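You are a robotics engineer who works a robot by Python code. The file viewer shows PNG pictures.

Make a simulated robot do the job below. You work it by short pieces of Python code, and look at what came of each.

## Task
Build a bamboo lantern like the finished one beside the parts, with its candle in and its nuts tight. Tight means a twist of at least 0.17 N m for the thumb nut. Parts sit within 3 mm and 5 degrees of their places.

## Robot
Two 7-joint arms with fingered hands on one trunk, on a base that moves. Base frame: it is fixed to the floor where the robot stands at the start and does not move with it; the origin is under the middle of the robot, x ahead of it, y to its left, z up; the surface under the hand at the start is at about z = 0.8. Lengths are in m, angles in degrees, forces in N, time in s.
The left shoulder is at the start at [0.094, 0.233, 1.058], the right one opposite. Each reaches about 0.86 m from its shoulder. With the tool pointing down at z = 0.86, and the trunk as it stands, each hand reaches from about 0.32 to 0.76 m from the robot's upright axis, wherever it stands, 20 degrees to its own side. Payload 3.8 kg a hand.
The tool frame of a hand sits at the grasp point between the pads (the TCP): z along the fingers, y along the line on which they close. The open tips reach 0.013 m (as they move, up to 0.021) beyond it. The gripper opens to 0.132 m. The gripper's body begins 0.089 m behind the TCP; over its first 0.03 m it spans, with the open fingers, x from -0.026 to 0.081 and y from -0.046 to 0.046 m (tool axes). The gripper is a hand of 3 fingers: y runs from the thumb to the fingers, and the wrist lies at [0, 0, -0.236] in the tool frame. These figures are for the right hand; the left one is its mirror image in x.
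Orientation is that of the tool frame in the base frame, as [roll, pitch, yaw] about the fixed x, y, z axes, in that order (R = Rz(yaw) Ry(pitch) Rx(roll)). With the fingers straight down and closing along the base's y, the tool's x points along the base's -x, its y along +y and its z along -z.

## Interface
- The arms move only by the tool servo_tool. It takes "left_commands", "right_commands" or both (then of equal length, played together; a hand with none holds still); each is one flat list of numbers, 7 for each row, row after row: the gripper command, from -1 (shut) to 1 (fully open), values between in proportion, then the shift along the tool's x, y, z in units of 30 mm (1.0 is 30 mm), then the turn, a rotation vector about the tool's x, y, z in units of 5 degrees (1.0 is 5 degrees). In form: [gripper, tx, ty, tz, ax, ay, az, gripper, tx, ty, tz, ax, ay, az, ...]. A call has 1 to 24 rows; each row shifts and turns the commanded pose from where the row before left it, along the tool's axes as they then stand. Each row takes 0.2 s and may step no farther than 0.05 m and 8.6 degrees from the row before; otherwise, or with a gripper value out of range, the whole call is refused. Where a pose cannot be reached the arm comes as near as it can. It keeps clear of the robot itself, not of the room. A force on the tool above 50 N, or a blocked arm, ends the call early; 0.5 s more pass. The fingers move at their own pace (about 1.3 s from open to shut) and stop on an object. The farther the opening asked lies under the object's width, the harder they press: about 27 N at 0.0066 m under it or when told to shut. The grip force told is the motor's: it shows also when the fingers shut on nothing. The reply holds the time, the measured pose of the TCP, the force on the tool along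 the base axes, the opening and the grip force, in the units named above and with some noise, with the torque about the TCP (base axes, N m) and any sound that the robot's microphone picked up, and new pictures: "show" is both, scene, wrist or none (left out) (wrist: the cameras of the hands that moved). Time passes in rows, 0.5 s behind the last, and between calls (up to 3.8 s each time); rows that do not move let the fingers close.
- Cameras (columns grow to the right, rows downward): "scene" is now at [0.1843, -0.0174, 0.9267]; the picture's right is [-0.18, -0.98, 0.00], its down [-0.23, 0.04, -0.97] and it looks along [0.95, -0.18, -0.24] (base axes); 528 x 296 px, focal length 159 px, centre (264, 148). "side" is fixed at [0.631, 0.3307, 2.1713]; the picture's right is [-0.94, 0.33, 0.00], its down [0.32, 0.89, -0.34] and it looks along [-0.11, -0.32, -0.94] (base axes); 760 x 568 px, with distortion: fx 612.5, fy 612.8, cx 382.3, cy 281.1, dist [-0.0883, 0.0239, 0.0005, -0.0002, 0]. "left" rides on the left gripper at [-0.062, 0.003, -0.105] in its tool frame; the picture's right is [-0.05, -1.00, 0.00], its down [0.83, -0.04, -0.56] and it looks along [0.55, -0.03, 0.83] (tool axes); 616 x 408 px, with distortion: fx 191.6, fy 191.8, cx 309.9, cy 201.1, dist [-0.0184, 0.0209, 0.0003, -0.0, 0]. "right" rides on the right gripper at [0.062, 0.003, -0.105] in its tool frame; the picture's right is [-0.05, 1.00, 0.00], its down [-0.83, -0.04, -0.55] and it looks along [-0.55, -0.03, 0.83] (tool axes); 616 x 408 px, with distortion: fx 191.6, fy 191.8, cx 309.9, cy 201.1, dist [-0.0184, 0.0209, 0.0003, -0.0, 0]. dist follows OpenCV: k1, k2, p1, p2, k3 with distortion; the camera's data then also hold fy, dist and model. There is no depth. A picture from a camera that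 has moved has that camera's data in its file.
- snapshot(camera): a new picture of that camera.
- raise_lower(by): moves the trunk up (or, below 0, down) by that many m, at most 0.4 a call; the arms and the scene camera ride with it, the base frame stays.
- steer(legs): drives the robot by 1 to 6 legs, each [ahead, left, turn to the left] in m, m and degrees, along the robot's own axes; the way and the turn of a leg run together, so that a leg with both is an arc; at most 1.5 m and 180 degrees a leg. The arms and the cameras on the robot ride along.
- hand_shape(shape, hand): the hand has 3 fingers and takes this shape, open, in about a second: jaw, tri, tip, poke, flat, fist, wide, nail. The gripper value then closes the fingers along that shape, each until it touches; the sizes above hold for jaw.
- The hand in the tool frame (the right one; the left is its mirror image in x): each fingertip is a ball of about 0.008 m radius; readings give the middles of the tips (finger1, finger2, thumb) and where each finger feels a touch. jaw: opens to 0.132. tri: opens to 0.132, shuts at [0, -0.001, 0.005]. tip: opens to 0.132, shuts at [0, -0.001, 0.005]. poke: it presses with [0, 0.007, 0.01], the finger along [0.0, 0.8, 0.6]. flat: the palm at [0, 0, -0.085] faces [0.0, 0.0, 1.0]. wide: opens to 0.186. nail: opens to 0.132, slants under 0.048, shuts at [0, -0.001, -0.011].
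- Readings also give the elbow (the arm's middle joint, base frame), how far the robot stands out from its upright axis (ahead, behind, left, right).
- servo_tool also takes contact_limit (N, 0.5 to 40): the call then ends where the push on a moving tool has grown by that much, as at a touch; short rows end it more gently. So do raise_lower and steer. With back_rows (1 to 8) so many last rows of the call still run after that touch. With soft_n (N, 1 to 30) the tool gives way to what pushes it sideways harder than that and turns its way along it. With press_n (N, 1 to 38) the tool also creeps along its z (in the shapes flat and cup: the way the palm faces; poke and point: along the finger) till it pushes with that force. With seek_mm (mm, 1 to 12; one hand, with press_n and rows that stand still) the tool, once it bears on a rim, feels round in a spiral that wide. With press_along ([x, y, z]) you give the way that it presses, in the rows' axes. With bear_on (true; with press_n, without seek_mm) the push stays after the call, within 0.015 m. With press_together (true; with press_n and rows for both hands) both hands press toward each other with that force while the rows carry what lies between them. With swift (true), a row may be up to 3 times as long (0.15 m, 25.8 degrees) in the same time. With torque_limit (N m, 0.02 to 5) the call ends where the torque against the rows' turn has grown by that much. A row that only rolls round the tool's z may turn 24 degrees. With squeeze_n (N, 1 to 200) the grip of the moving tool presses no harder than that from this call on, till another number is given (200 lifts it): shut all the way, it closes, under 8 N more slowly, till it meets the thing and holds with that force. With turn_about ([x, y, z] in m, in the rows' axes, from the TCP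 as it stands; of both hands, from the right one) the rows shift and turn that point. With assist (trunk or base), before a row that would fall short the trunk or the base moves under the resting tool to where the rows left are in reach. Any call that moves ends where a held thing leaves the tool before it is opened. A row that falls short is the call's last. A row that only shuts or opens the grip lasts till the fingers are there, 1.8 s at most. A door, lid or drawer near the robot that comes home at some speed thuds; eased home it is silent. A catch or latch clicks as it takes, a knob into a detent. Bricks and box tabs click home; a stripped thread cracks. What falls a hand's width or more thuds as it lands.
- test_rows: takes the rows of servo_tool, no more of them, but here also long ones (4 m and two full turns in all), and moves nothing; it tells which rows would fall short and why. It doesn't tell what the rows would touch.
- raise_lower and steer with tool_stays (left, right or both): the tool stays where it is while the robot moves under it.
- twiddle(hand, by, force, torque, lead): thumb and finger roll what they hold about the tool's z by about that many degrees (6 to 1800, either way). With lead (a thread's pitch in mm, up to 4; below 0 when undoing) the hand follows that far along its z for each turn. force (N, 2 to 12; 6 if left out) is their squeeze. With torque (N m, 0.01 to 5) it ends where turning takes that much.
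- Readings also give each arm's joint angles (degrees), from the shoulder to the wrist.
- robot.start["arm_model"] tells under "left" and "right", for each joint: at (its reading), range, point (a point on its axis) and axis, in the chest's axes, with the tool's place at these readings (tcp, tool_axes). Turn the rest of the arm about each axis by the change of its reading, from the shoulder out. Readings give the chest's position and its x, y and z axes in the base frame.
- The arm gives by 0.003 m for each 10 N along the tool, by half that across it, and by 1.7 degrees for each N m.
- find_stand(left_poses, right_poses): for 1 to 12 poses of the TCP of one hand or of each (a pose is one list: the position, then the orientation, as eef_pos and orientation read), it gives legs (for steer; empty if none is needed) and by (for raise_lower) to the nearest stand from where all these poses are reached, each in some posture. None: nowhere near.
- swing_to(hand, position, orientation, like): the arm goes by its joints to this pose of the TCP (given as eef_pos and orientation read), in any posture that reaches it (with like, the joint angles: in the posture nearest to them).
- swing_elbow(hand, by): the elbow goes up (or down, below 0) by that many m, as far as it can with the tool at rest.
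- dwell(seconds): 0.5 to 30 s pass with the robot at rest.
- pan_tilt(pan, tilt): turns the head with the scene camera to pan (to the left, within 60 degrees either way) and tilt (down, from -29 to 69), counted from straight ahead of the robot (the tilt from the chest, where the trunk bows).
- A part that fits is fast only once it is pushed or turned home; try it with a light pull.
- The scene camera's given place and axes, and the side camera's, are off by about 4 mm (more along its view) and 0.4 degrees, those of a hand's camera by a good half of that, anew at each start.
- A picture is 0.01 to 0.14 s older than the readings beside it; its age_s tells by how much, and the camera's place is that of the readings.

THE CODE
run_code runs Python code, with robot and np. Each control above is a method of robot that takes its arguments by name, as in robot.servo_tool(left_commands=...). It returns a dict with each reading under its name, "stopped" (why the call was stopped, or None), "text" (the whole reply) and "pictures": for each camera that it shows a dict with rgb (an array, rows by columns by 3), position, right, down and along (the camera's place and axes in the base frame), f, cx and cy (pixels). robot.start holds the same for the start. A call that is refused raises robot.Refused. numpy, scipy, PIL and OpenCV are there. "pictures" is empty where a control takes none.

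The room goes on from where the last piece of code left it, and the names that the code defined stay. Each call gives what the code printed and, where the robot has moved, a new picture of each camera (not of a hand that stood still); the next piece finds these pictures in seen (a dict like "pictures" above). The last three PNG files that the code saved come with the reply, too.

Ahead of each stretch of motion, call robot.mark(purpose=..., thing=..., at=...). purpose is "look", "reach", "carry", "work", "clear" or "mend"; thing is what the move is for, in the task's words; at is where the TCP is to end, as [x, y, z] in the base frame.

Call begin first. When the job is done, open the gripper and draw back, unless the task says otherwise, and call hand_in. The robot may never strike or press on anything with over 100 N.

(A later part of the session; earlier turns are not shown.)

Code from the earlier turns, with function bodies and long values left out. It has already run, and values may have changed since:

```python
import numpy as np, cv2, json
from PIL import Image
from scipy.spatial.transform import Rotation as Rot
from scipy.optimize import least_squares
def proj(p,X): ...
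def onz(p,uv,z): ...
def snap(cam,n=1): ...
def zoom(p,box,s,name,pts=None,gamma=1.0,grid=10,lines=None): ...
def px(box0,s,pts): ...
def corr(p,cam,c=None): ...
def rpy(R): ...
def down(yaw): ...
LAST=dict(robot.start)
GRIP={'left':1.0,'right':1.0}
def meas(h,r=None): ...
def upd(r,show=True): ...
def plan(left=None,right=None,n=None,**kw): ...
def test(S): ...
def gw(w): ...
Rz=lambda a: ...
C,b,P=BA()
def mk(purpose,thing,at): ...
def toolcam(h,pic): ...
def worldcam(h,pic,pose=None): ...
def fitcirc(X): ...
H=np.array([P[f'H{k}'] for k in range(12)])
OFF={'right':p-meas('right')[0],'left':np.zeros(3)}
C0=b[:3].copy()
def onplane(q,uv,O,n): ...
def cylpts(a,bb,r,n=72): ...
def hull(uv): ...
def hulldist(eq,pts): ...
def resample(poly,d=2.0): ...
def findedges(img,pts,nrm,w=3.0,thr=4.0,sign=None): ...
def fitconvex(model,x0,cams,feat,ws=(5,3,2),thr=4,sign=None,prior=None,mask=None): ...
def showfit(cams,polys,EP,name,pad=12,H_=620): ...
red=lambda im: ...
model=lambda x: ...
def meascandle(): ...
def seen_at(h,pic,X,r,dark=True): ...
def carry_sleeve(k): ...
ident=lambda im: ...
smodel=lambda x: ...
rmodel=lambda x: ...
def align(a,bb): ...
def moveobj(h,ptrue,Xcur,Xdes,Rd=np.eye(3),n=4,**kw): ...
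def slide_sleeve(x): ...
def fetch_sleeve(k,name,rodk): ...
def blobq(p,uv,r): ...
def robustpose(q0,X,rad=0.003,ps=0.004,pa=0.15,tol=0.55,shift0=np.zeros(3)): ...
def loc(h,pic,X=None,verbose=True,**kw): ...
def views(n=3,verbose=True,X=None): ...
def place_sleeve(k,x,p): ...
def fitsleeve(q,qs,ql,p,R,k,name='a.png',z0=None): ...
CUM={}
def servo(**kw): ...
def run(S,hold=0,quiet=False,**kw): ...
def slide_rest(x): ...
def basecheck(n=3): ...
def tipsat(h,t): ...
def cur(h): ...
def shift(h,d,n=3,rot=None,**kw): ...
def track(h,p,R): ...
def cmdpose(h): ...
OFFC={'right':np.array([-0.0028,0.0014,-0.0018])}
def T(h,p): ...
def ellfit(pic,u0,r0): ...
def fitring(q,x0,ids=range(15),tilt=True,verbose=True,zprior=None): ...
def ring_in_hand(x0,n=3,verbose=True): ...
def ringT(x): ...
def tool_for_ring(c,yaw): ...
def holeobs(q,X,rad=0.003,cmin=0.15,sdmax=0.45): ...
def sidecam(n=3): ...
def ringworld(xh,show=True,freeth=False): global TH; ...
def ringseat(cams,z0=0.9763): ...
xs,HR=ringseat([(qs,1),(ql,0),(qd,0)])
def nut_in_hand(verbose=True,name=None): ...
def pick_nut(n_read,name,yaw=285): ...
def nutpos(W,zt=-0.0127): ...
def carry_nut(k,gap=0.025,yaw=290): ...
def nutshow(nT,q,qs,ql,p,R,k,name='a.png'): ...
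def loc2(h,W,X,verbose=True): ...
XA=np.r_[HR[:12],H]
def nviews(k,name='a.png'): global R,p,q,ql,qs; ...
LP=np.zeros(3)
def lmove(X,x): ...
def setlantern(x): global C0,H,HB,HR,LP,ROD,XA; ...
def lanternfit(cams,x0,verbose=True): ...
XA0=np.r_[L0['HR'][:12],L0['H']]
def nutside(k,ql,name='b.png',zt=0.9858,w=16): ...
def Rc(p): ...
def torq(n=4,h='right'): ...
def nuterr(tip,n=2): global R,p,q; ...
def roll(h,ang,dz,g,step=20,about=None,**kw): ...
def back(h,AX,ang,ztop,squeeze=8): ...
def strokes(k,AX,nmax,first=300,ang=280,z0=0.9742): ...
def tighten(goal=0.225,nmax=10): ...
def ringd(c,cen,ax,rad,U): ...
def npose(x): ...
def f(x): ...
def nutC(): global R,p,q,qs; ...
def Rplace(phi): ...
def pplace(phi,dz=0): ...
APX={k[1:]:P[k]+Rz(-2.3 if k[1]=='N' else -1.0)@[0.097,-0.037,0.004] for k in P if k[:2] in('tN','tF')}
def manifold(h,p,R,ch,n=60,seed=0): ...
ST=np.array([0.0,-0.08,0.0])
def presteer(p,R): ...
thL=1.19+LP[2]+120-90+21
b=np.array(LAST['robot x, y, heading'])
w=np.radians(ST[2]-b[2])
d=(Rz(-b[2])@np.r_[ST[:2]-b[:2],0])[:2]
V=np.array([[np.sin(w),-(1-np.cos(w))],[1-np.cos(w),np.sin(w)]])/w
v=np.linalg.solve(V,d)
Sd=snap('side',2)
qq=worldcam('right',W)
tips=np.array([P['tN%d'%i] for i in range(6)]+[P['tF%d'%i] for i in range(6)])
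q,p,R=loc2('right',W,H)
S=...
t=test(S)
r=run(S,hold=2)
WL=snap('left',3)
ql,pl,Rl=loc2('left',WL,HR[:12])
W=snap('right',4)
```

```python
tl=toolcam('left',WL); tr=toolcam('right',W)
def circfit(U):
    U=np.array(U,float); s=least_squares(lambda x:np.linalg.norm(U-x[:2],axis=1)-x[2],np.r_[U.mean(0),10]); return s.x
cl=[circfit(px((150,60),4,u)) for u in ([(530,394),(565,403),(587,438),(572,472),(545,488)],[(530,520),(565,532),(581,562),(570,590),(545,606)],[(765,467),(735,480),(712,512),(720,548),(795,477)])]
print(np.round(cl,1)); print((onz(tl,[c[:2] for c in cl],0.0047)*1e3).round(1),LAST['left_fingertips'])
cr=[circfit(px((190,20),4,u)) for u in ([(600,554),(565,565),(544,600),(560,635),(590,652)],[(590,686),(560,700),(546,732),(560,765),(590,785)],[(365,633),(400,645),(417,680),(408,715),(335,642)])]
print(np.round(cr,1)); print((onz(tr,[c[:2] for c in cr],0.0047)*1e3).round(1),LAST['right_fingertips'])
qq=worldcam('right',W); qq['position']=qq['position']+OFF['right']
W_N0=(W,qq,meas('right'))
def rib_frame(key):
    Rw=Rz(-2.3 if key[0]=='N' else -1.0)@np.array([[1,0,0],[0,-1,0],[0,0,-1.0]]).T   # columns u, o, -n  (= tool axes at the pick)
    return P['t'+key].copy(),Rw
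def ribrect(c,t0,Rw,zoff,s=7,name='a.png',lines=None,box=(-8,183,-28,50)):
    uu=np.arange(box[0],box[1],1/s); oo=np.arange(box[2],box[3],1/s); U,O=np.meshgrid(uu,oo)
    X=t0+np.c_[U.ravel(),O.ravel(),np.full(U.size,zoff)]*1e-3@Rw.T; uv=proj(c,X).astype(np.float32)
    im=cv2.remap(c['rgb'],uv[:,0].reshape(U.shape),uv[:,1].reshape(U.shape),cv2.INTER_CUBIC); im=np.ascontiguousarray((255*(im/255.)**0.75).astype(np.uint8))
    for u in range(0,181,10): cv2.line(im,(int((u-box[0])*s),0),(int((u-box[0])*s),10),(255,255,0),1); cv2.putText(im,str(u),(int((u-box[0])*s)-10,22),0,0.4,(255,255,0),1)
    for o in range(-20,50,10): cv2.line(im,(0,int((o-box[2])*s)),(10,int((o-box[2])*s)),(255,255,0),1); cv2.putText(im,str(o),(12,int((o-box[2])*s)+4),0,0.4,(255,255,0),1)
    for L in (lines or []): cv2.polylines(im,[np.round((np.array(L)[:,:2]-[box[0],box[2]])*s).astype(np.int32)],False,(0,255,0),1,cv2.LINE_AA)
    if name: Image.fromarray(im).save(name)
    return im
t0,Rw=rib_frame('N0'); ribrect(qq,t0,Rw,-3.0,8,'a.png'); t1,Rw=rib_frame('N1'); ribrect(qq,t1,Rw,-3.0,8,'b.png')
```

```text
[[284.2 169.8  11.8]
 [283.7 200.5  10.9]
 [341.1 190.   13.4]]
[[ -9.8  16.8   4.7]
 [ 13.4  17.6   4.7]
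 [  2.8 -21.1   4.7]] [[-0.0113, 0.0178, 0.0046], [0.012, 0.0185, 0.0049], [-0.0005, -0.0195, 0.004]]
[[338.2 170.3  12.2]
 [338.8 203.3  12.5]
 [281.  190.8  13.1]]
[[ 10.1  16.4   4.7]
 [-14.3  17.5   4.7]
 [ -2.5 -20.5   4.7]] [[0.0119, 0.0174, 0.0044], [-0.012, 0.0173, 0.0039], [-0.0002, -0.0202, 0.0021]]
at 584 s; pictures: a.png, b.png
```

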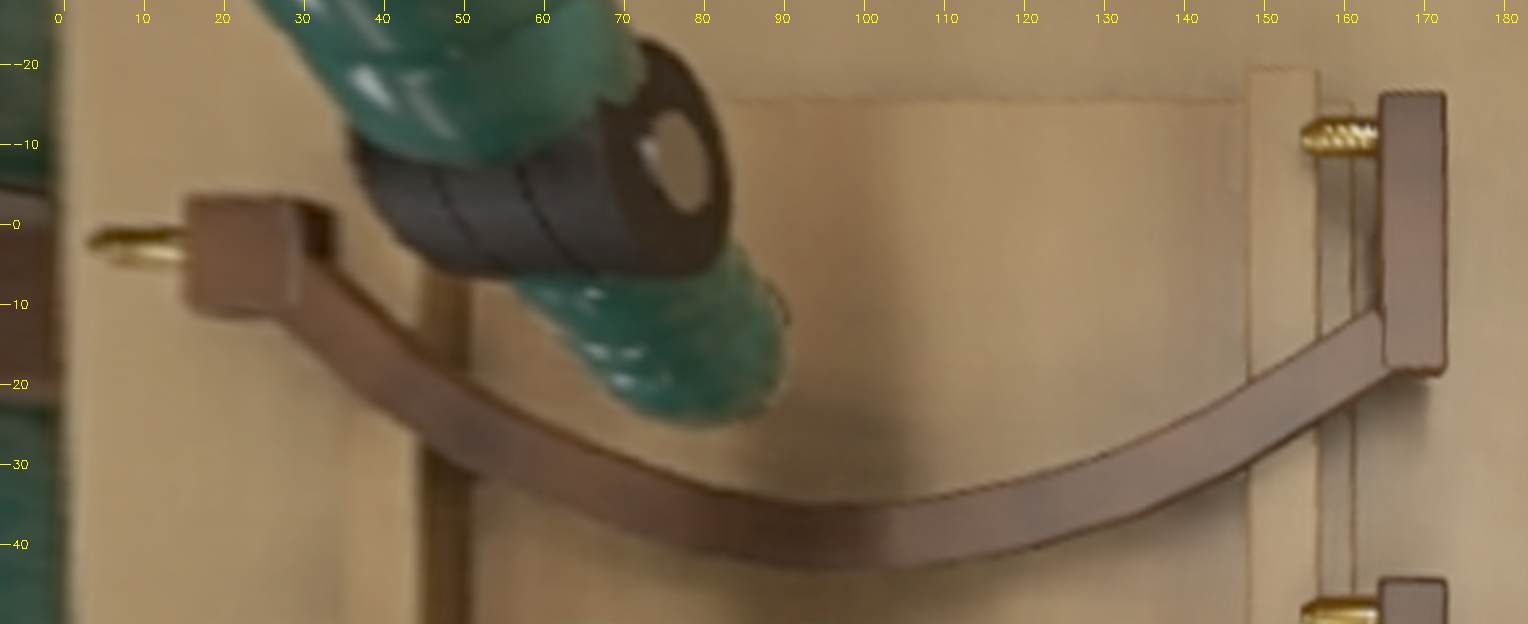

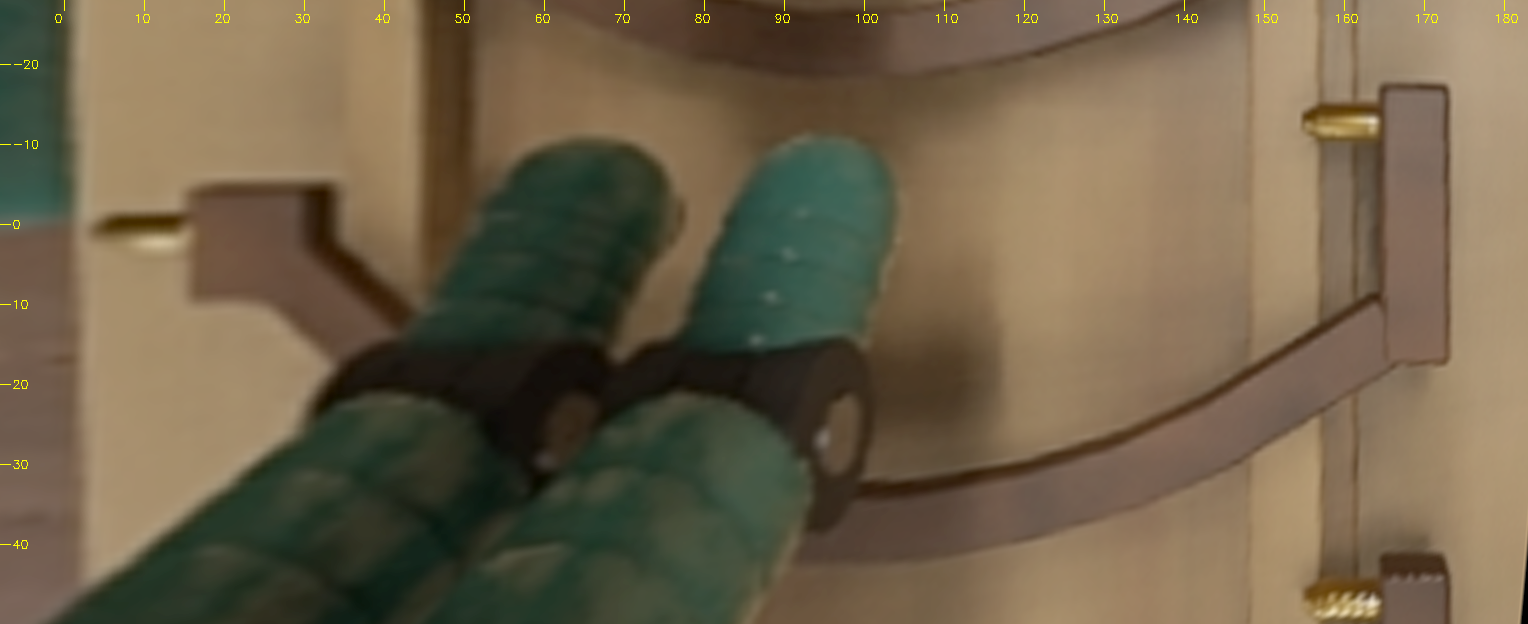

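```python
tr=toolcam('right',W)
# rib frame in the tool frame: origin = bottom pin axis at the foot's underside, mid-plane
RwT=np.eye(3); t0T=np.array([-0.0835,-0.0365,0.0362])
a=ribrect(tr,t0T,RwT,-2.5,16,None,box=(-22,40,-14,26))
b=ribrect(tr,t0T,RwT,-2.5,16,None,box=(120,170,-26,36))
def ticks(im,box,s):
    for u in range(int(np.ceil(box[0]/5))*5,box[1],5): cv2.line(im,(int((u-box[0])*s),im.shape[0]-10),(int((u-box[0])*s),im.shape[0]),(0,255,255),1); cv2.putText(im,str(u),(int((u-box[0])*s)-10,im.shape[0]-14),0,0.4,(0,255,255),1)
    return im
Image.fromarray(ticks(a,(-22,40),16)).save('a.png'); Image.fromarray(ticks(b,(120,170),16)).save('b.png')
```

```text
at 584 s; pictures: a.png, b.png
```

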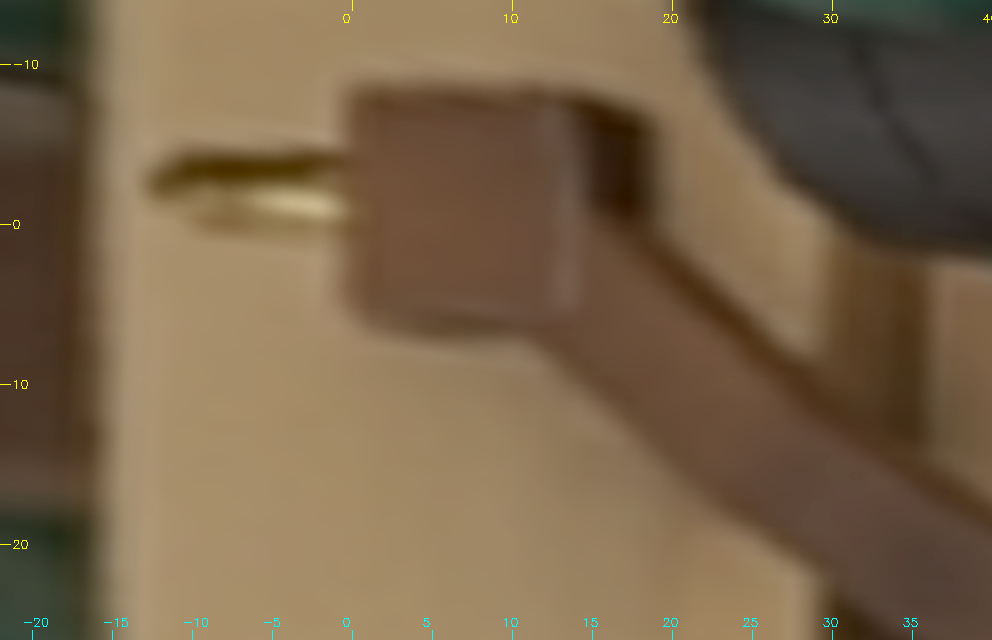

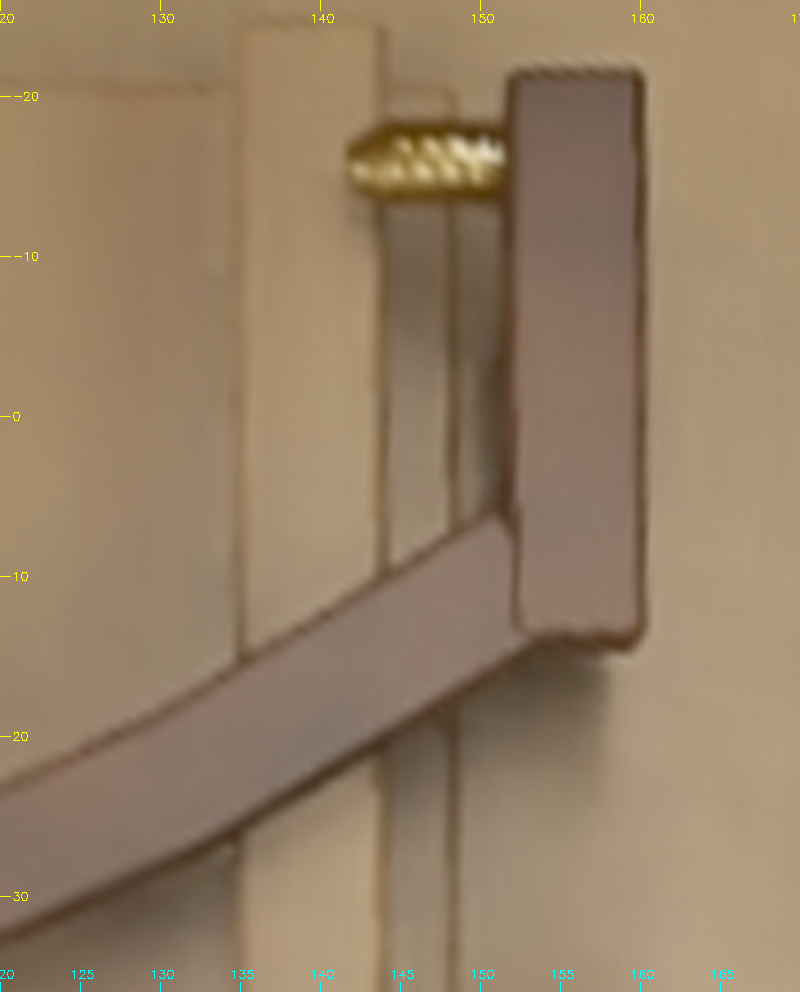

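```python
from scipy.ndimage import map_coordinates, gaussian_filter1d
def samp(rgb,uv):
    return np.stack([map_coordinates(rgb[:,:,k].astype(float),[uv[...,1],uv[...,0]],order=1,mode='nearest') for k in range(3)],-1)
# rib frame in the tool frame for this picture
R0=Rz(-0.15); T0=t0T+np.array([-0.4,-2.9,0])*1e-3
us=np.arange(18,150,2.0); guess=np.interp(us,[14,20,30,40,50,60,70,85,100,110,120,130,140,150],[4.5,10,19.5,26.5,31.5,35.3,38,39.6,38,35.6,31.5,26.5,20.5,14.5])
E_in=[];E_out=[]
for u,g0 in zip(us,guess):
    oo=np.arange(g0-9,g0+9,0.05); X=T0+np.c_[np.full(len(oo),u),oo,np.full(len(oo),-2.5)]*1e-3@R0.T
    L=samp(W['rgb'],proj(tr,X))@[0.3,0.55,0.15]; d=gaussian_filter1d(L,8,order=1); n=len(oo)//2
    E_in.append(oo[20:n][d[20:n].argmin()]); E_out.append(oo[n:-20][d[n:-20].argmax()])
E_in=np.array(E_in);E_out=np.array(E_out)
ribrect(tr,T0,R0,-2.5,8,'a.png',[np.c_[us,E_in],np.c_[us,E_out]],box=(-22,168,-24,50))
print(np.c_[us,E_in,E_out,E_out-E_in].round(1)[::2].T)
```

```text
[[ 18.   22.   26.   30.   34.   38.   42.   46.   50.   54.   58.   62.   66.   70.   74.   78.   82.   86.   90.   94.   98.  102.  106.  110.  114.  118.
  122.  126.  130.  134.  138.  142.  146. ]
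 [  0.2   5.6   9.2  11.5  21.3  18.9  21.2  23.2  25.   26.7  28.1  29.7  31.1  32.   32.9  33.7  33.7  33.6  33.2  33.   32.1  31.5  30.5  29.5  28.4  26.9
   25.2  23.3  21.6  19.1  16.7  14.3  11.9]
 [ 15.8  19.8  22.6  24.6  30.3  31.5  32.   33.9  35.   36.4  38.1  43.8  40.6  41.2  41.9  42.3  42.4  42.3  46.7  46.6  42.3  41.5  40.7  39.6  38.3  37.3
   36.1  34.3  32.4  30.4  28.   25.7  23.4]
 [ 15.6  14.2  13.4  13.1   9.   12.7  10.8  10.7  10.1   9.7  10.   14.1   9.6   9.2   9.    8.6   8.7   8.7  13.5  13.6  10.2  10.1  10.2  10.1  10.   10.4
   10.9  11.   10.8  11.3  11.3  11.5  11.5]]
at 584 s; pictures: a.png
```

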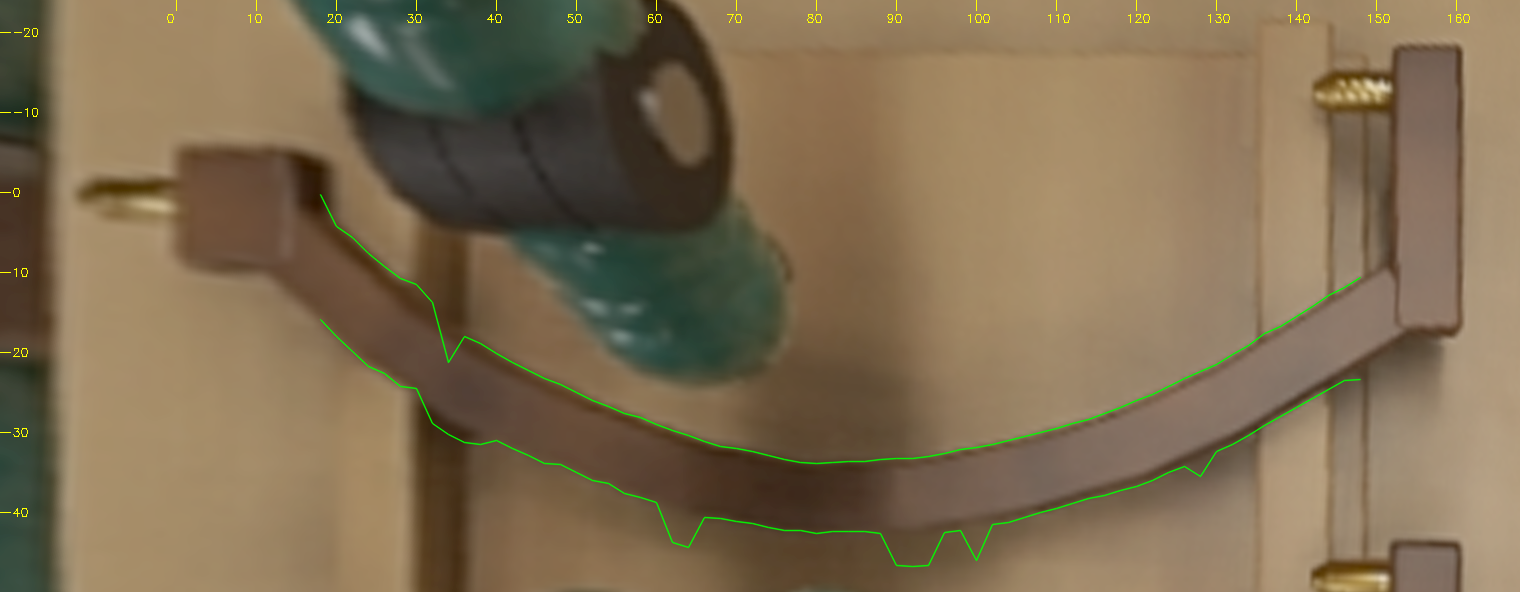

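```python
good=(E_out-E_in<np.interp(us,[18,50,80,100,150],[15,11,9.3,10.5,11.8]))&((us<29)|(us>39))&(us>19)
slope=np.gradient(guess,us); cen=np.where(us<64,E_out-4.45*np.sqrt(1+slope**2),0.5*(E_in+E_out))
BOW=np.polyfit((us[good]-83)/70,cen[good],4); bow=lambda u:np.polyval(BOW,(np.asarray(u,float)-83)/70)
print(BOW.round(2),np.abs(bow(us[good])-cen[good]).max().round(2),bow([14,83,152]))
def ribmodel():
    M=[]  # u,o,nu,no,half thickness
    for u in np.r_[np.arange(20,70,3.0),np.arange(70,148,2.5)]:
        s_=(bow(u+0.5)-bow(u-0.5)); n=np.array([-s_,1])/np.hypot(s_,1)
        for sg in (1,-1): M.append([u+sg*4*n[0],bow(u)+sg*4*n[1],sg*n[0],sg*n[1],2.5])
    for o in (-4,-3,4,5.5,7): M.append([0,o,-1,0,2.9])
    for u in (2,5,8,11): M.append([u,-5.4,0,-1,2.9]); 
    for u in (2,5,8): M.append([u,8.5,0,1,2.9])
    for o in np.arange(-16,16,2.5): M.append([160.3,o,1,0,2.9])
    for o in np.arange(-9,8,2.5): M.append([152.3,o,-1,0,2.9])
    for u in (153.5,155,156.5,158,159.3): M.append([u,-18.1,0,-1,2.9])
    for u in (155,156.5,158,159.3): M.append([u,16.8,0,1,2.9])
    for u in (146,148,150):
        for sg in (1,-1): M.append([u,-13.8+sg*2.1,0,sg,0.3])
    return np.array(M)
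RM=ribmodel()
def ribsil(c,Tt,Rr):
    n3=np.c_[RM[:,2:4],np.zeros(len(RM))]@Rr.T; X0=Tt+np.c_[RM[:,:2],np.zeros(len(RM))]*1e-3@Rr.T
    v=c['position']-X0; facing=(v*n3).sum(1)>0; side=np.sign(v@Rr[:,2]); zs=np.where(facing,-side,side)*RM[:,4]
    Xl=np.c_[RM[:,:2],zs]*1e-3; X=Tt+Xl@Rr.T; U=proj(c,X)
    t3=np.cross(Rr[:,2],n3); Tg=proj(c,X+t3*5e-4)-U; Tg/=np.linalg.norm(Tg,axis=1)[:,None]; N=np.c_[Tg[:,1],-Tg[:,0]]
    N*=np.sign(((proj(c,X+n3*5e-4)-U)*N).sum(1))[:,None]
    return Xl,U,N
def ribfit(c,Tt,Rr,ps=(0.003,0.003,0.003),pa=(3,1.5,3),rng=(4,2.2,1.5),mask=None,verbose=True):
    T00,R00=np.array(Tt),np.array(Rr); piv=np.array([0.083,0.038,0]); x=np.zeros(7); x[6]=0.3
    def pose(x):
        Rn=R00@Rot.from_rotvec(np.radians(x[3:6])).as_matrix(); return T00+R00@piv+R00@x[:3]*1e-3-Rn@piv,Rn
    for rg in rng:
        Tt,Rr=pose(x); Xl,U,N=ribsil(c,Tt,Rr); ss=np.arange(-rg-2,rg+2.01,0.1)
        prof=samp(c['rgb'],U[:,None,:]+ss[None,:,None]*N[:,None,:]); pr=gaussian_filter1d(prof,5,axis=1)
        d=gaussian_filter1d(prof,6,axis=1,order=1)*10; g=np.linalg.norm(d,axis=2)/(pr.mean(2)+25)
        inner=samp(c['rgb'],U[:,None,:]+(ss[None,:,None]-1.6)*N[:,None,:]); brown=(inner[...,0]>inner[...,1]*1.04)
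        outer=samp(c['rgb'],U[:,None,:]+(ss[None,:,None]+2.0)*N[:,None,:]); green=(outer[...,1]>outer[...,0]*1.08)
        sc=g*brown*(np.abs(ss-x[6])<=rg)*np.exp(-0.5*((ss-x[6])/(rg*0.9))**2)
        pk=(g[:,1:-1]>=g[:,:-2])&(g[:,1:-1]>=g[:,2:]); sc[:,1:-1]*=pk; sc[:,0]=sc[:,-1]=0
        i=sc.argmax(1); k=np.arange(len(U)); ok=(sc[k,i]>0.06)&~green[k,i]&(U[:,0]>3)&(U[:,1]>3)&(U[:,0]<c['rgb'].shape[1]-4)
        if mask is not None: ok&=mask
        Uo=U+ss[i][:,None]*N; wt=np.clip(g[k,i]/0.25,0.3,1)
        def f(x):
            Tn,Rn=pose(x); e=((Uo-proj(c,Tn+Xl@Rn.T))*N).sum(1)-x[6]
            return np.r_[(e*wt)[ok]/0.3,x[:3]*1e-3/np.array(ps),x[3:6]/np.array(pa),(x[6]-0.3)/0.3]
        s=least_squares(f,x,loss='cauchy',f_scale=1.5); x=s.x
    Tt,Rr=pose(x)
    if verbose:
        cov=np.linalg.inv(s.jac.T@s.jac); print('  ribfit d',x.round(2),'n',ok.sum(),'med',(np.median(np.abs(s.fun[:ok.sum()]))*0.3).round(2),'sd',np.sqrt(np.diag(cov))[:6].round(2))
    return Tt,Rr
def riblines(c,Tt,Rr):
    Xl,U,N=ribsil(c,Tt,Rr); nb=2*len(np.r_[np.arange(20,70,3.0),np.arange(70,148,2.5)]); f=lambda A:proj(c,Tt+np.array(A,float)*1e-3@Rr.T)
    side=np.sign((c['position']-Tt)@Rr[:,2])*2.9
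    L=[U[0:nb:2],U[1:nb:2],f([[0,-5.4,side],[0,8.5,side],[14,8.5,side],[14,-5.4,side],[0,-5.4,side]]),f([[152.3,-18.1,side],[160.3,-18.1,side],[160.3,16.8,side],[152.3,16.8,side],[152.3,-18.1,side]])]
    L+=[f([[0,2.1,0],[-13,2.1,0],[-15.5,1,0],[-15.5,-1,0],[-13,-2.1,0],[0,-2.1,0]]),f([[152.3,-11.7,0],[144.8,-11.7,0],[142.3,-12.8,0],[142.3,-14.8,0],[144.8,-15.9,0],[152.3,-15.9,0]])]
    return L
def ribinfo(Tt,Rr):
    ap=Tt+Rr@[0.083,0.038,0]; print('  apex',(ap*1e3).round(2),'rot',np.degrees(Rot.from_matrix(Rr).as_rotvec()).round(2)); return ap
Tr,Rr=ribfit(tr,T0,R0); ap=ribinfo(Tr,Rr)
zoom(W,(190,20,350,270),4.4,'a.png',None,0.8,20,riblines(tr,Tr,Rr))
```

```text
[  0.53   0.96 -29.09   2.21  38.04] 0.5 [ 7.186  38.0445 13.3844]
  ribfit d [ 0.51 -0.45 -3.82 -4.93  0.24 -0.18 -0.22] n 138 med 0.27 sd [0.13 0.05 0.4  0.36 0.22 0.12]
  apex [-0.29 -2.07 32.38] rot [-4.93  0.24 -0.33]
at 584 s; pictures: a.png
```

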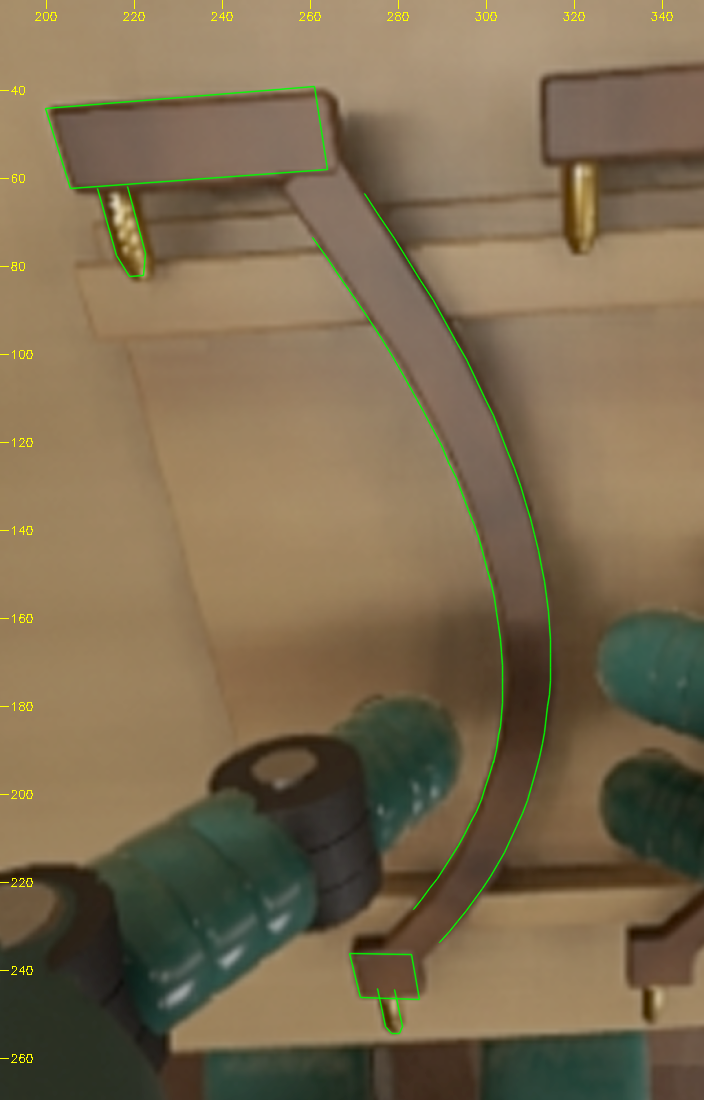

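```python
MP=dict(hin=-18.1,hout=16.8,htop=160.3,fin=-5.4,fout=8.5,tb=2.9,tw=2.5,bw=4.0,pr=2.1)
def ribmodel(m=None,B=None):
    m=MP if m is None else m; B=BOW if B is None else B; bw_=lambda u:np.polyval(B,(u-83)/70); M=[]
    for u in np.r_[np.arange(20,70,3.0),np.arange(70,148,2.5)]:
        s_=(bw_(u+0.5)-bw_(u-0.5)); n=np.array([-s_,1])/np.hypot(s_,1)
        for sg in (1,-1): M.append([u+sg*m['bw']*n[0],bw_(u)+sg*m['bw']*n[1],sg*n[0],sg*n[1],m['tw']])
    for o in (-4,-3.3,3.5,5,6.5): M.append([0,o,-1,0,m['tb']])
    for u in (2,4,6,8,10,12): M.append([u,m['fin'],0,-1,m['tb']])
    for u in (2,4,6,8): M.append([u,m['fout'],0,1,m['tb']])
    for o in np.arange(-16,16,2.5): M.append([m['htop'],o,1,0,m['tb']])
    for o in np.arange(-9,8,2.5): M.append([152.3,o,-1,0,m['tb']])
    for u in (153.5,154.5,155.5,156.5,157.5,158.5,159.3): M.append([u,m['hin'],0,-1,m['tb']])
    for u in (155,156,157,158,159): M.append([u,m['hout'],0,1,m['tb']])
    for u in (145.5,147,148.5,150):
        for sg in (1,-1): M.append([u,-13.8+sg*m['pr'],0,sg,0.3])
    return np.array(M)
def ribedges(c,U,N,rg,bias=0.0):
    ss=np.arange(-rg-2,rg+2.01,0.1)
    prof=samp(c['rgb'],U[:,None,:]+ss[None,:,None]*N[:,None,:]); pr=gaussian_filter1d(prof,5,axis=1)
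    d=gaussian_filter1d(prof,5,axis=1,order=1)*10; g=np.linalg.norm(d,axis=2)/(pr.mean(2)+25)
    inner=samp(c['rgb'],U[:,None,:]+(ss[None,:,None]-1.6)*N[:,None,:]); brown=(inner[...,0]>inner[...,1]*1.04)
    outer=samp(c['rgb'],U[:,None,:]+(ss[None,:,None]+2.0)*N[:,None,:]); green=(outer[...,1]>outer[...,0]*1.08)
    pol=np.sign(outer.sum(2)-inner.sum(2))*d.sum(2)>0
    sc=g*brown*pol*(np.abs(ss-bias)<=rg)*np.exp(-0.5*((ss-bias)/(rg*0.9))**2)
    pk=(g[:,1:-1]>=g[:,:-2])&(g[:,1:-1]>=g[:,2:]); sc[:,1:-1]*=pk; sc[:,0]=sc[:,-1]=0
    i=sc.argmax(1); k=np.arange(len(U)); ok=(sc[k,i]>0.06)&~green[k,i]&(U[:,0]>3)&(U[:,1]>3)&(U[:,0]<c['rgb'].shape[1]-4)
    return U+ss[i][:,None]*N,ok,np.clip(g[k,i]/0.25,0.3,1)
keys=list(MP); Rflat=meas('right')[1].T@down(meas('right')[1][1,0]*0+rpy(meas('right')[1])[2])
init=[np.r_[T0[:2]*1e3,-0.15],np.r_[T0[:2]*1e3+[0.5,60.8],0],np.r_[T0[:2]*1e3+[0.5,123],0]]
xv=np.r_[np.concatenate(init),36.2,[MP[k] for k in keys],BOW,0.3]; x00=xv.copy()
def unpack(x):
    return [(np.r_[x[3*i:3*i+2],x[9]]*1e-3,Rz(x[3*i+2])) for i in range(3)],dict(zip(keys,x[10:19])),x[19:24],x[24]
for rg in (4,2.5,1.5,1.2):
    PS,m,B,dil=unpack(xv); RM=ribmodel(m,B); OB=[]
    for i,(Tt,Rr) in enumerate(PS):
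        Xl,U,N=ribsil(tr,Rflat@Tt,Rflat@Rr); Uo,ok,wt=ribedges(tr,U,N,rg,dil)
        if i>0: ok&=(RM[:,0]>95)|(RM[:,0]<14)&(i==1)
        OB.append((Uo,N,ok,wt))
    def f(x):
        global RM
        PS,m,B,dil=unpack(x); RM=ribmodel(m,B); out=[]
        for (Tt,Rr),(Uo,N,ok,wt) in zip(PS,OB):
            U=ribsil(tr,Rflat@Tt,Rflat@Rr)[1]; out.append(((((Uo-U)*N).sum(1)-dil)*wt)[ok]/0.3)
        return np.r_[np.concatenate(out),(x[10:19]-x00[10:19])/np.array([2,2,1,0.5,0.5,0.5,0.5,0.2,0.3]),(x[19:24]-x00[19:24])/3,(dil-0.3)/0.3]
    s=least_squares(f,xv,loss='cauchy',f_scale=1.5); xv=s.x
PS,MP,BOW,dil=unpack(xv); RM=ribmodel(); print(xv[:10].round(2),{k:round(v,2) for k,v in MP.items()},BOW.round(2),round(dil,2),'med',np.median(np.abs(s.fun))*0.3,[o[2].sum() for o in OB])
def riblines(c,Tt,Rr):
    Xl,U,N=ribsil(c,Tt,Rr); nb=2*len(np.r_[np.arange(20,70,3.0),np.arange(70,148,2.5)]); f=lambda A:proj(c,Tt+np.array(A,float)*1e-3@Rr.T)
    side=np.sign((c['position']-Tt)@Rr[:,2])*MP['tb']; a,b,c1,d,e=MP['fin'],MP['fout'],MP['hin'],MP['hout'],MP['htop']
    L=[U[0:nb:2],U[1:nb:2],f([[0,a,side],[0,b,side],[14,b,side],[14,a,side],[0,a,side]]),f([[152.3,c1,side],[e,c1,side],[e,d,side],[152.3,d,side],[152.3,c1,side]])]
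    L+=[f([[0,2.1,0],[-13,2.1,0],[-15.5,1,0],[-15.5,-1,0],[-13,-2.1,0],[0,-2.1,0]]),f([[152.3,-11.7,0],[144.8,-11.7,0],[142.3,-12.8,0],[142.3,-14.8,0],[144.8,-15.9,0],[152.3,-15.9,0]])]
    return L
L=sum([riblines(tr,Rflat@Tt,Rflat@Rr) for Tt,Rr in PS],[])
zoom(W,(190,15,510,110),5,'a.png',None,0.8,20,L); zoom(W,(255,215,365,265),14,'b.png',None,0.8,10,L)
```

```text
[-83.6  -39.39  -0.14 -83.56  22.27  -0.   -83.59  84.46  -0.2   35.41] {'hin': np.float64(-18.43), 'hout': np.float64(17.39), 'htop': np.float64(160.34), 'fin': np.float64(-5.59), 'fout': np.float64(8.95), 'tb': np.float64(2.19), 'tw': np.float64(2.77), 'bw': np.float64(4.16), 'pr': np.float64(2.06)} [ -0.92   2.1  -27.78   0.72  37.75] -0.01 med 0.1808306681836404 [np.int64(150), np.int64(98), np.int64(83)]
at 584 s; pictures: a.png, b.png
```

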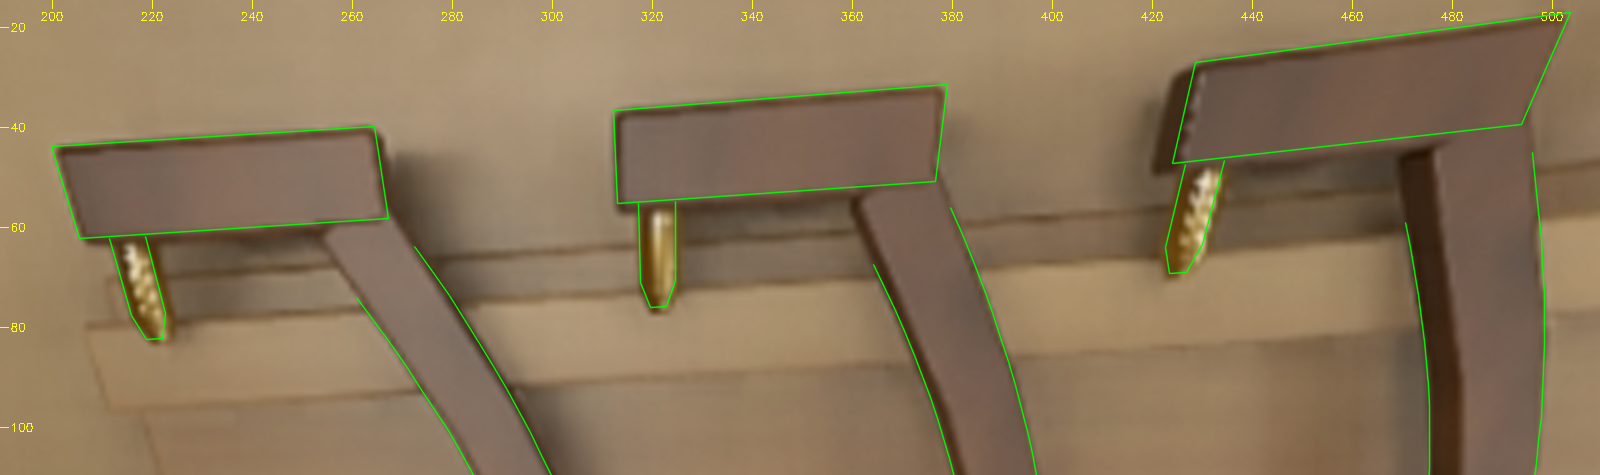

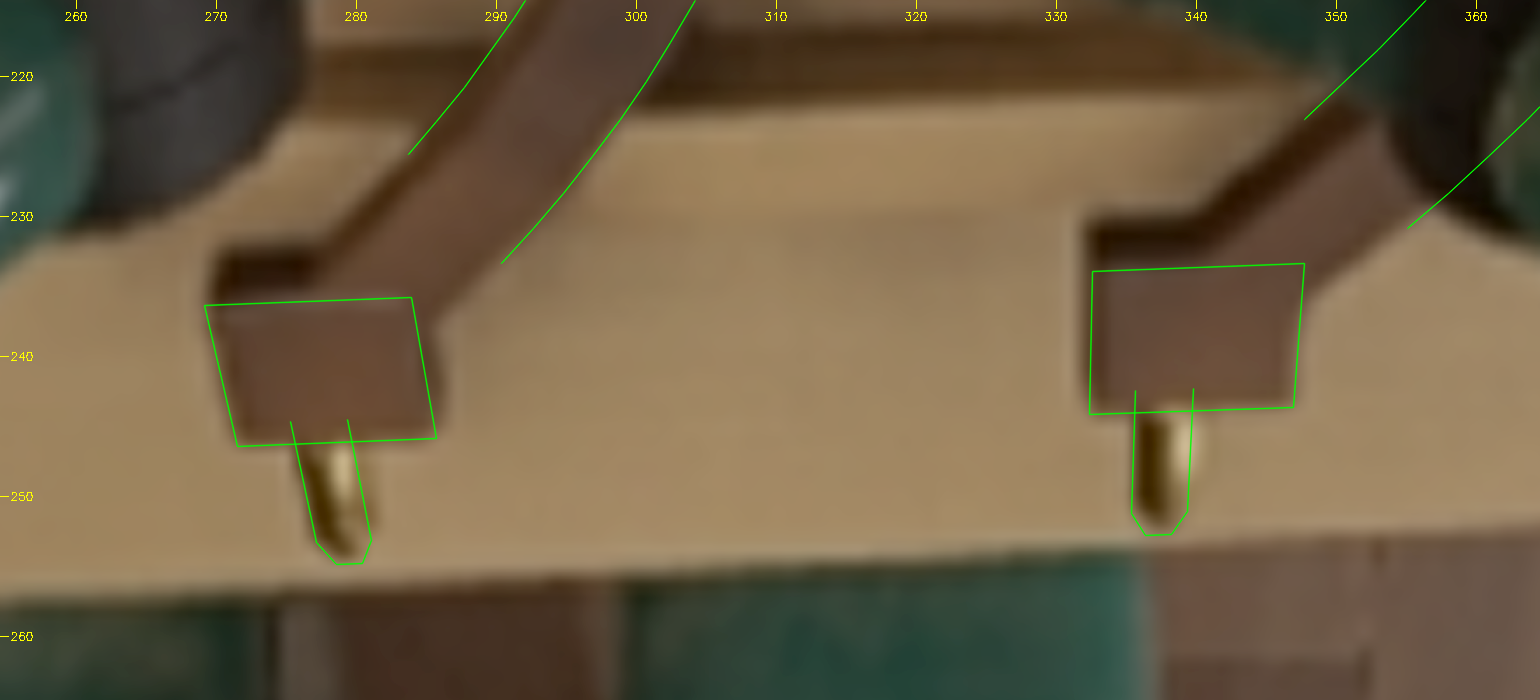

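```python
MP['tb']=MP['tw']=2.9; RM=ribmodel()
def ribfit(c,Tt,Rr,ps=(0.003,0.003,0.003),pa=(3,1.5,3),rng=(4,2.2,1.4),mask=None,verbose=True):
    T00,R00=np.array(Tt),np.array(Rr); piv=np.array([0.083,0.0378,0]); x=np.zeros(7)
    def pose(x):
        Rn=R00@Rot.from_rotvec(np.radians(x[3:6])).as_matrix(); return T00+R00@piv+R00@x[:3]*1e-3-Rn@piv,Rn
    for rg in rng:
        Tt,Rr=pose(x); Xl,U,N=ribsil(c,Tt,Rr); Uo,ok,wt=ribedges(c,U,N,rg,x[6])
        if mask is not None: ok&=mask
        def f(x):
            Tn,Rn=pose(x); e=((Uo-proj(c,Tn+Xl@Rn.T))*N).sum(1)-x[6]
            return np.r_[(e*wt)[ok]/0.3,x[:3]*1e-3/np.array(ps),x[3:6]/np.array(pa),x[6]/0.3]
        def rho(z):
            n=ok.sum(); c2=2.25; out=np.array([z,np.ones_like(z),np.zeros_like(z)]); zz=z[:n]/c2
            out[0,:n]=c2*np.log1p(zz); out[1,:n]=1/(1+zz); out[2,:n]=-1/(1+zz)**2/c2; return out
        s=least_squares(f,x,loss=rho); x=s.x
    Tt,Rr=pose(x); ribfit.info=(ok.sum(),np.median(np.abs(s.fun[:ok.sum()]))*0.3)
    if verbose: print('  ribfit d',x.round(2),'n',ok.sum(),'med',round(ribfit.info[1],2))
    return Tt,Rr
def ribinfo(Tt,Rr):
    ap=Tt+Rr@[0.083,0.0378,0]; print('  apex',(ap*1e3).round(2),'rot',np.degrees(Rot.from_matrix(Rr).as_rotvec()).round(2),'foot',(Tt*1e3).round(2),'top',((Tt+Rr@[0.1523,-0.0138,0])*1e3).round(2)); return ap
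Tr,Rr=ribfit(tr,Rflat@PS[0][0],Rflat@PS[0][1],pa=(0.1,0.1,3)); ap=ribinfo(Tr,Rr)
T2,R2=ribfit(tr,Tr,Rr); ribinfo(T2,R2)
APT=np.array([-0.002,-0.0017,0.0045])
pc,Rcm,_=cur('right'); d=Rcm@(ap-APT); print(d)
pcl,Rcl,_=cur('left')
S=plan(left=[(pcl+[-0.0011,-0.0016,-0.008],Rcl)],right=[(pc+d,Rcm)],step=0.012)
r=run(S,contact_limit=4); print(r['right_fingertips'])
W=snap('right',4); tr=toolcam('right',W); Tr,Rr=ribfit(tr,APT-[0.083,0.0378,0],np.eye(3),pa=(0.15,0.15,3)); ap=ribinfo(Tr,Rr); T2,R2=ribfit(tr,Tr,Rr); ribinfo(T2,R2)
zoom(W,(170,0,390,290),3.8,'a.png',None,0.8,20,riblines(tr,Tr,Rr))
```

```text
ribfit d [ 0.07 -0.12  0.37 -0.04 -0.06 -0.09 -0.2 ] n 149 med 0.21
  apex [-0.37 -1.92 35.78] rot [-0.04  0.04 -0.23] foot [-83.52 -39.39  35.86] top [ 68.72 -53.8   35.77]
  ribfit d [ 0.15 -0.05 -0.22 -0.71 -0.3  -0.1  -0.22] n 147 med 0.2
  apex [-0.23 -1.98 35.55] rot [-0.75 -0.26 -0.32] foot [-83.44 -39.31  35.66] top [ 68.78 -53.96  36.55]
[ 0.0016  0.0002 -0.0313]
t 585.4 stopped: None
  left [0.4419, 0.1301, 0.9763] [179.9, -0.1, 40.8] F [-1.0, 0.7, 0.3] T [0.01, 0.03, -0.02] w 0.0196 g 0.0 q [121.3, 79.8, -65.3, 115.7, -68.9, 100.4, -162.7]
  right [0.389, -0.1872, 0.8218] [179.9, 0.1, -2.2] F [0.3, 0.0, -0.6] T [0.0, -0.02, 0.0] w 0.0288 g 0.1 q [119.8, 63.4, -85.8, 129.6, -85.6, 78.3, 4.2]
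  | left joints allow a turn about the tool's z of: [10.0, -340.0]
  | right joints allow a turn about the tool's z of: [170.0, -170.0]
[[0.0119, 0.0221, 0.0046], [-0.0121, 0.0223, 0.0049], [-0.0006, -0.0227, 0.004]]
  ribfit d [ 0.41  1.48  0.32 -0.02  0.11 -0.25 -0.31] n 142 med 0.3
  apex [-1.59 -0.22  4.82] rot [-0.02  0.11 -0.25] foot [-84.75 -37.66   4.99] top [ 67.49 -52.13   4.71]
  ribfit d [-0.13  0.07 -0.25 -0.25  0.19  0.12 -0.25] n 145 med 0.32
  apex [-1.72 -0.16  4.57] rot [-0.28  0.3  -0.14] foot [-84.81 -37.76   5.18] top [ 67.46 -51.92   4.46]
at 585 s; pictures: scene, right, left, side, a.png
```

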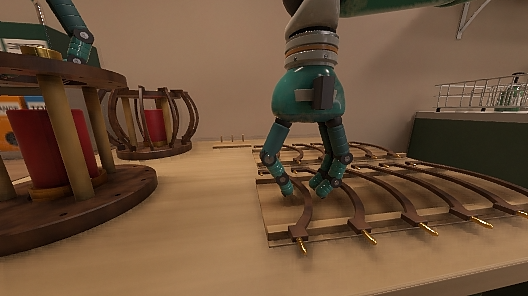

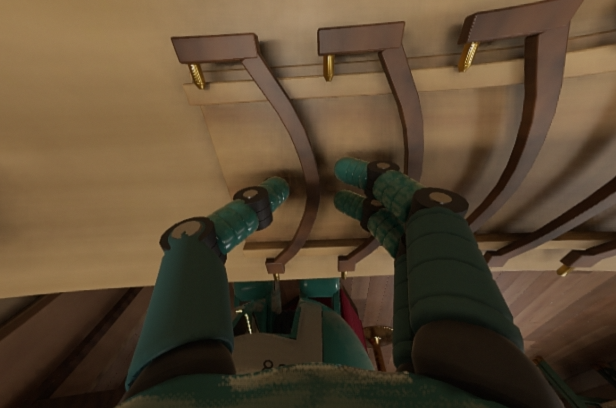

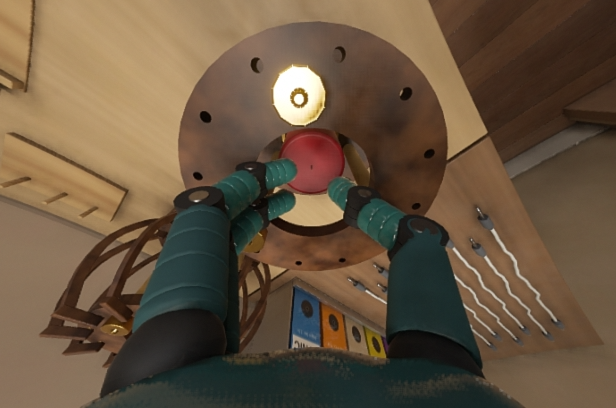

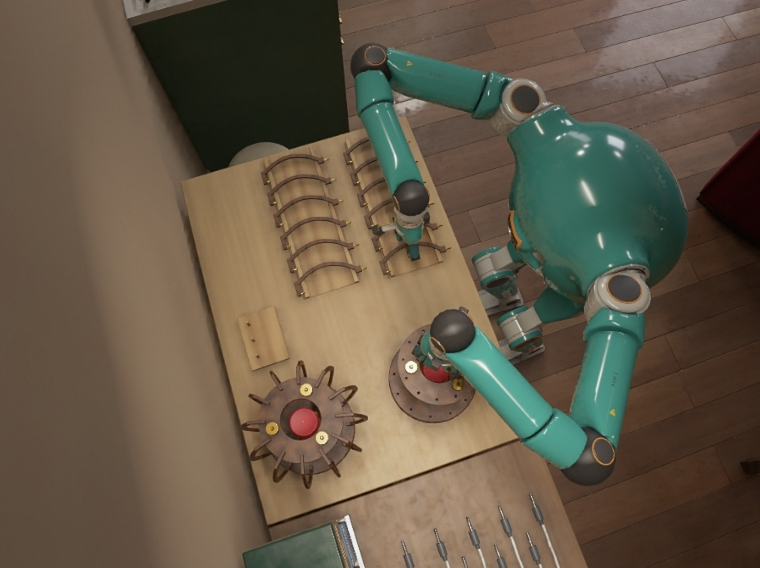

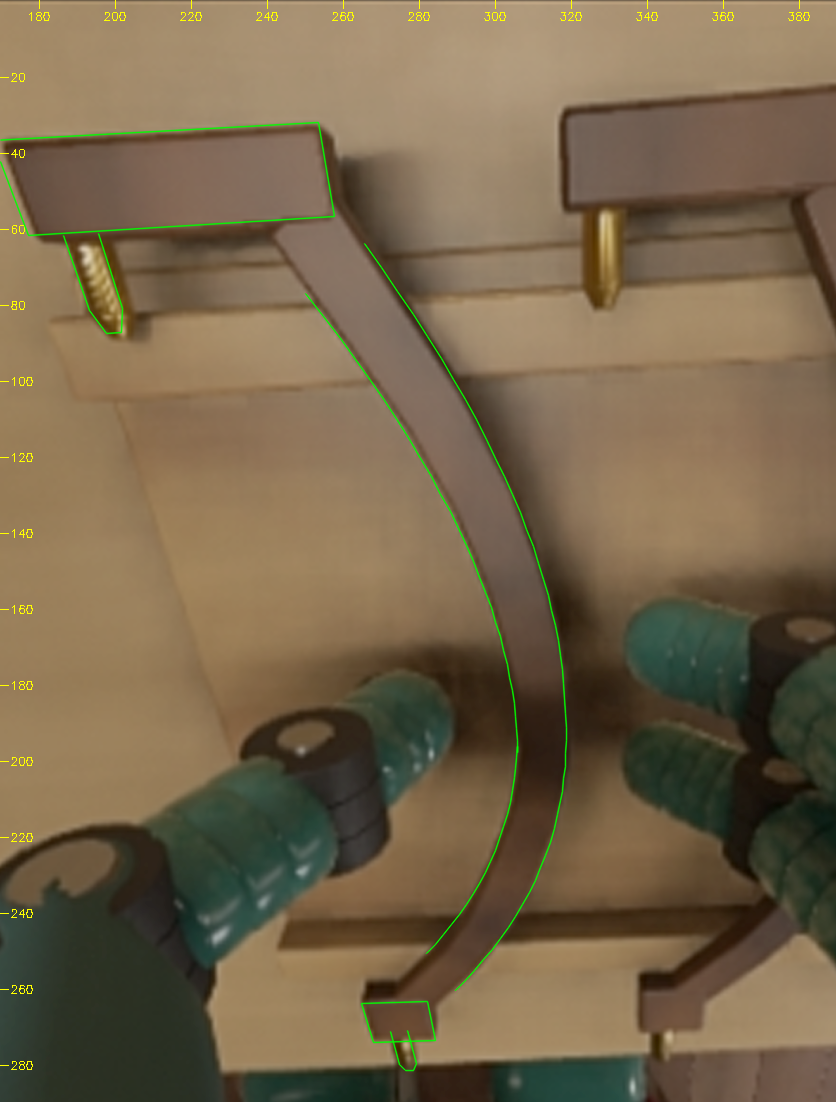

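```python
W_pre=W; views2=[(toolcam('right',W_N0[0]),Rflat,36.0,[np.array([-83.6,-39.4,-0.14]),np.array([-83.56,22.27,0]),np.array([-83.6,84.46,-0.2])]),
        (tr,meas('right')[1].T@down(rpy(meas('right')[1])[2]),4.8,[np.array([-84.75,-37.6,-0.2]),np.array([-84.7,24.0,0]),np.array([-84.7,86.2,-0.2])])]
keys=list(MP); xv=np.r_[np.concatenate([np.r_[np.concatenate(v[3]),v[2]] for v in views2]),[MP[k] for k in keys],BOW,0.0]; x00=xv.copy()
def unpack(x):
    PS=[(views2[j][0],views2[j][1]@np.r_[x[10*j+3*i:10*j+3*i+2],x[10*j+9]]*1e-3,views2[j][1]@Rz(x[10*j+3*i+2]),i) for j in range(2) for i in range(3)]
    return PS,dict(zip(keys,x[20:29])),x[29:34],x[34]
for rg in (4,2.5,1.5,1.2):
    PS,m,B,dil=unpack(xv); RM=ribmodel(m,B); OB=[]
    for c,Tt,Rr,i in PS:
        Xl,U,N=ribsil(c,Tt,Rr); Uo,ok,wt=ribedges(c,U,N,rg,dil)
        if i>0: ok&=(RM[:,0]>105)|(RM[:,0]<14)&(i==1)
        OB.append((Uo,N,ok,wt*(1,0.7,0.4)[i]))
    def f(x):
        global RM
        PS,m,B,dil=unpack(x); RM=ribmodel(m,B); out=[]
        for (c,Tt,Rr,i),(Uo,N,ok,wt) in zip(PS,OB):
            U=ribsil(c,Tt,Rr)[1]; out.append(((((Uo-U)*N).sum(1)-dil)*wt)[ok]/0.3)
        return np.r_[np.concatenate(out),(x[20:29]-x00[20:29])/np.array([2,2,1,1,1,0.1,0.1,0.2,0.3]),(x[29:34]-x00[29:34])/3,dil/0.2]
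    s=least_squares(f,xv,loss='cauchy',f_scale=1.5); xv=s.x
PS,MP,BOW,dil=unpack(xv); RM=ribmodel(); print(xv[:20].round(2),{k:round(float(v),2) for k,v in MP.items()},BOW.round(2),round(dil,2),'med',np.median(np.abs(s.fun))*0.3)
Tr,Rr=PS[3][1:3]; ribinfo(Tr,Rr); T2,R2=ribfit(tr,Tr,Rr); ribinfo(T2,R2)
L=sum([riblines(c,Tt,Rr) for c,Tt,Rr,i in PS[3:]],[])
zoom(W,(160,10,430,110),6,'a.png',None,0.8,20,L); zoom(W,(250,240,370,290),13,'b.png',None,0.8,10,L)
```

```text
[-83.54 -39.24  -0.19 -83.48  22.32  -0.05 -83.52  84.7   -0.39  35.   -84.68 -37.57  -0.15 -84.62  24.25  -0.19 -84.64  86.66  -0.53   4.2 ] {'hin': -18.22, 'hout': 17.48, 'htop': 160.21, 'fin': -5.64, 'fout': 8.95, 'tb': 1.85, 'tw': 2.97, 'bw': 4.0, 'pr': 1.91} [  0.44   1.94 -29.17   0.96  37.74] 0.04 med 0.15653936701177448
  apex [-1.58  0.01  4.2 ] rot [ 0.1   0.1  -0.15] foot [-84.68 -37.58   4.28] top [ 67.59 -51.77   3.99]
  ribfit d [ 0.06 -0.04  0.06 -0.02 -0.08 -0.04 -0.04] n 147 med 0.24
  apex [-1.52 -0.03  4.27] rot [ 0.08  0.02 -0.19] foot [-84.64 -37.56   4.24] top [ 67.61 -51.86   4.17]
at 585 s; pictures: a.png, b.png
```

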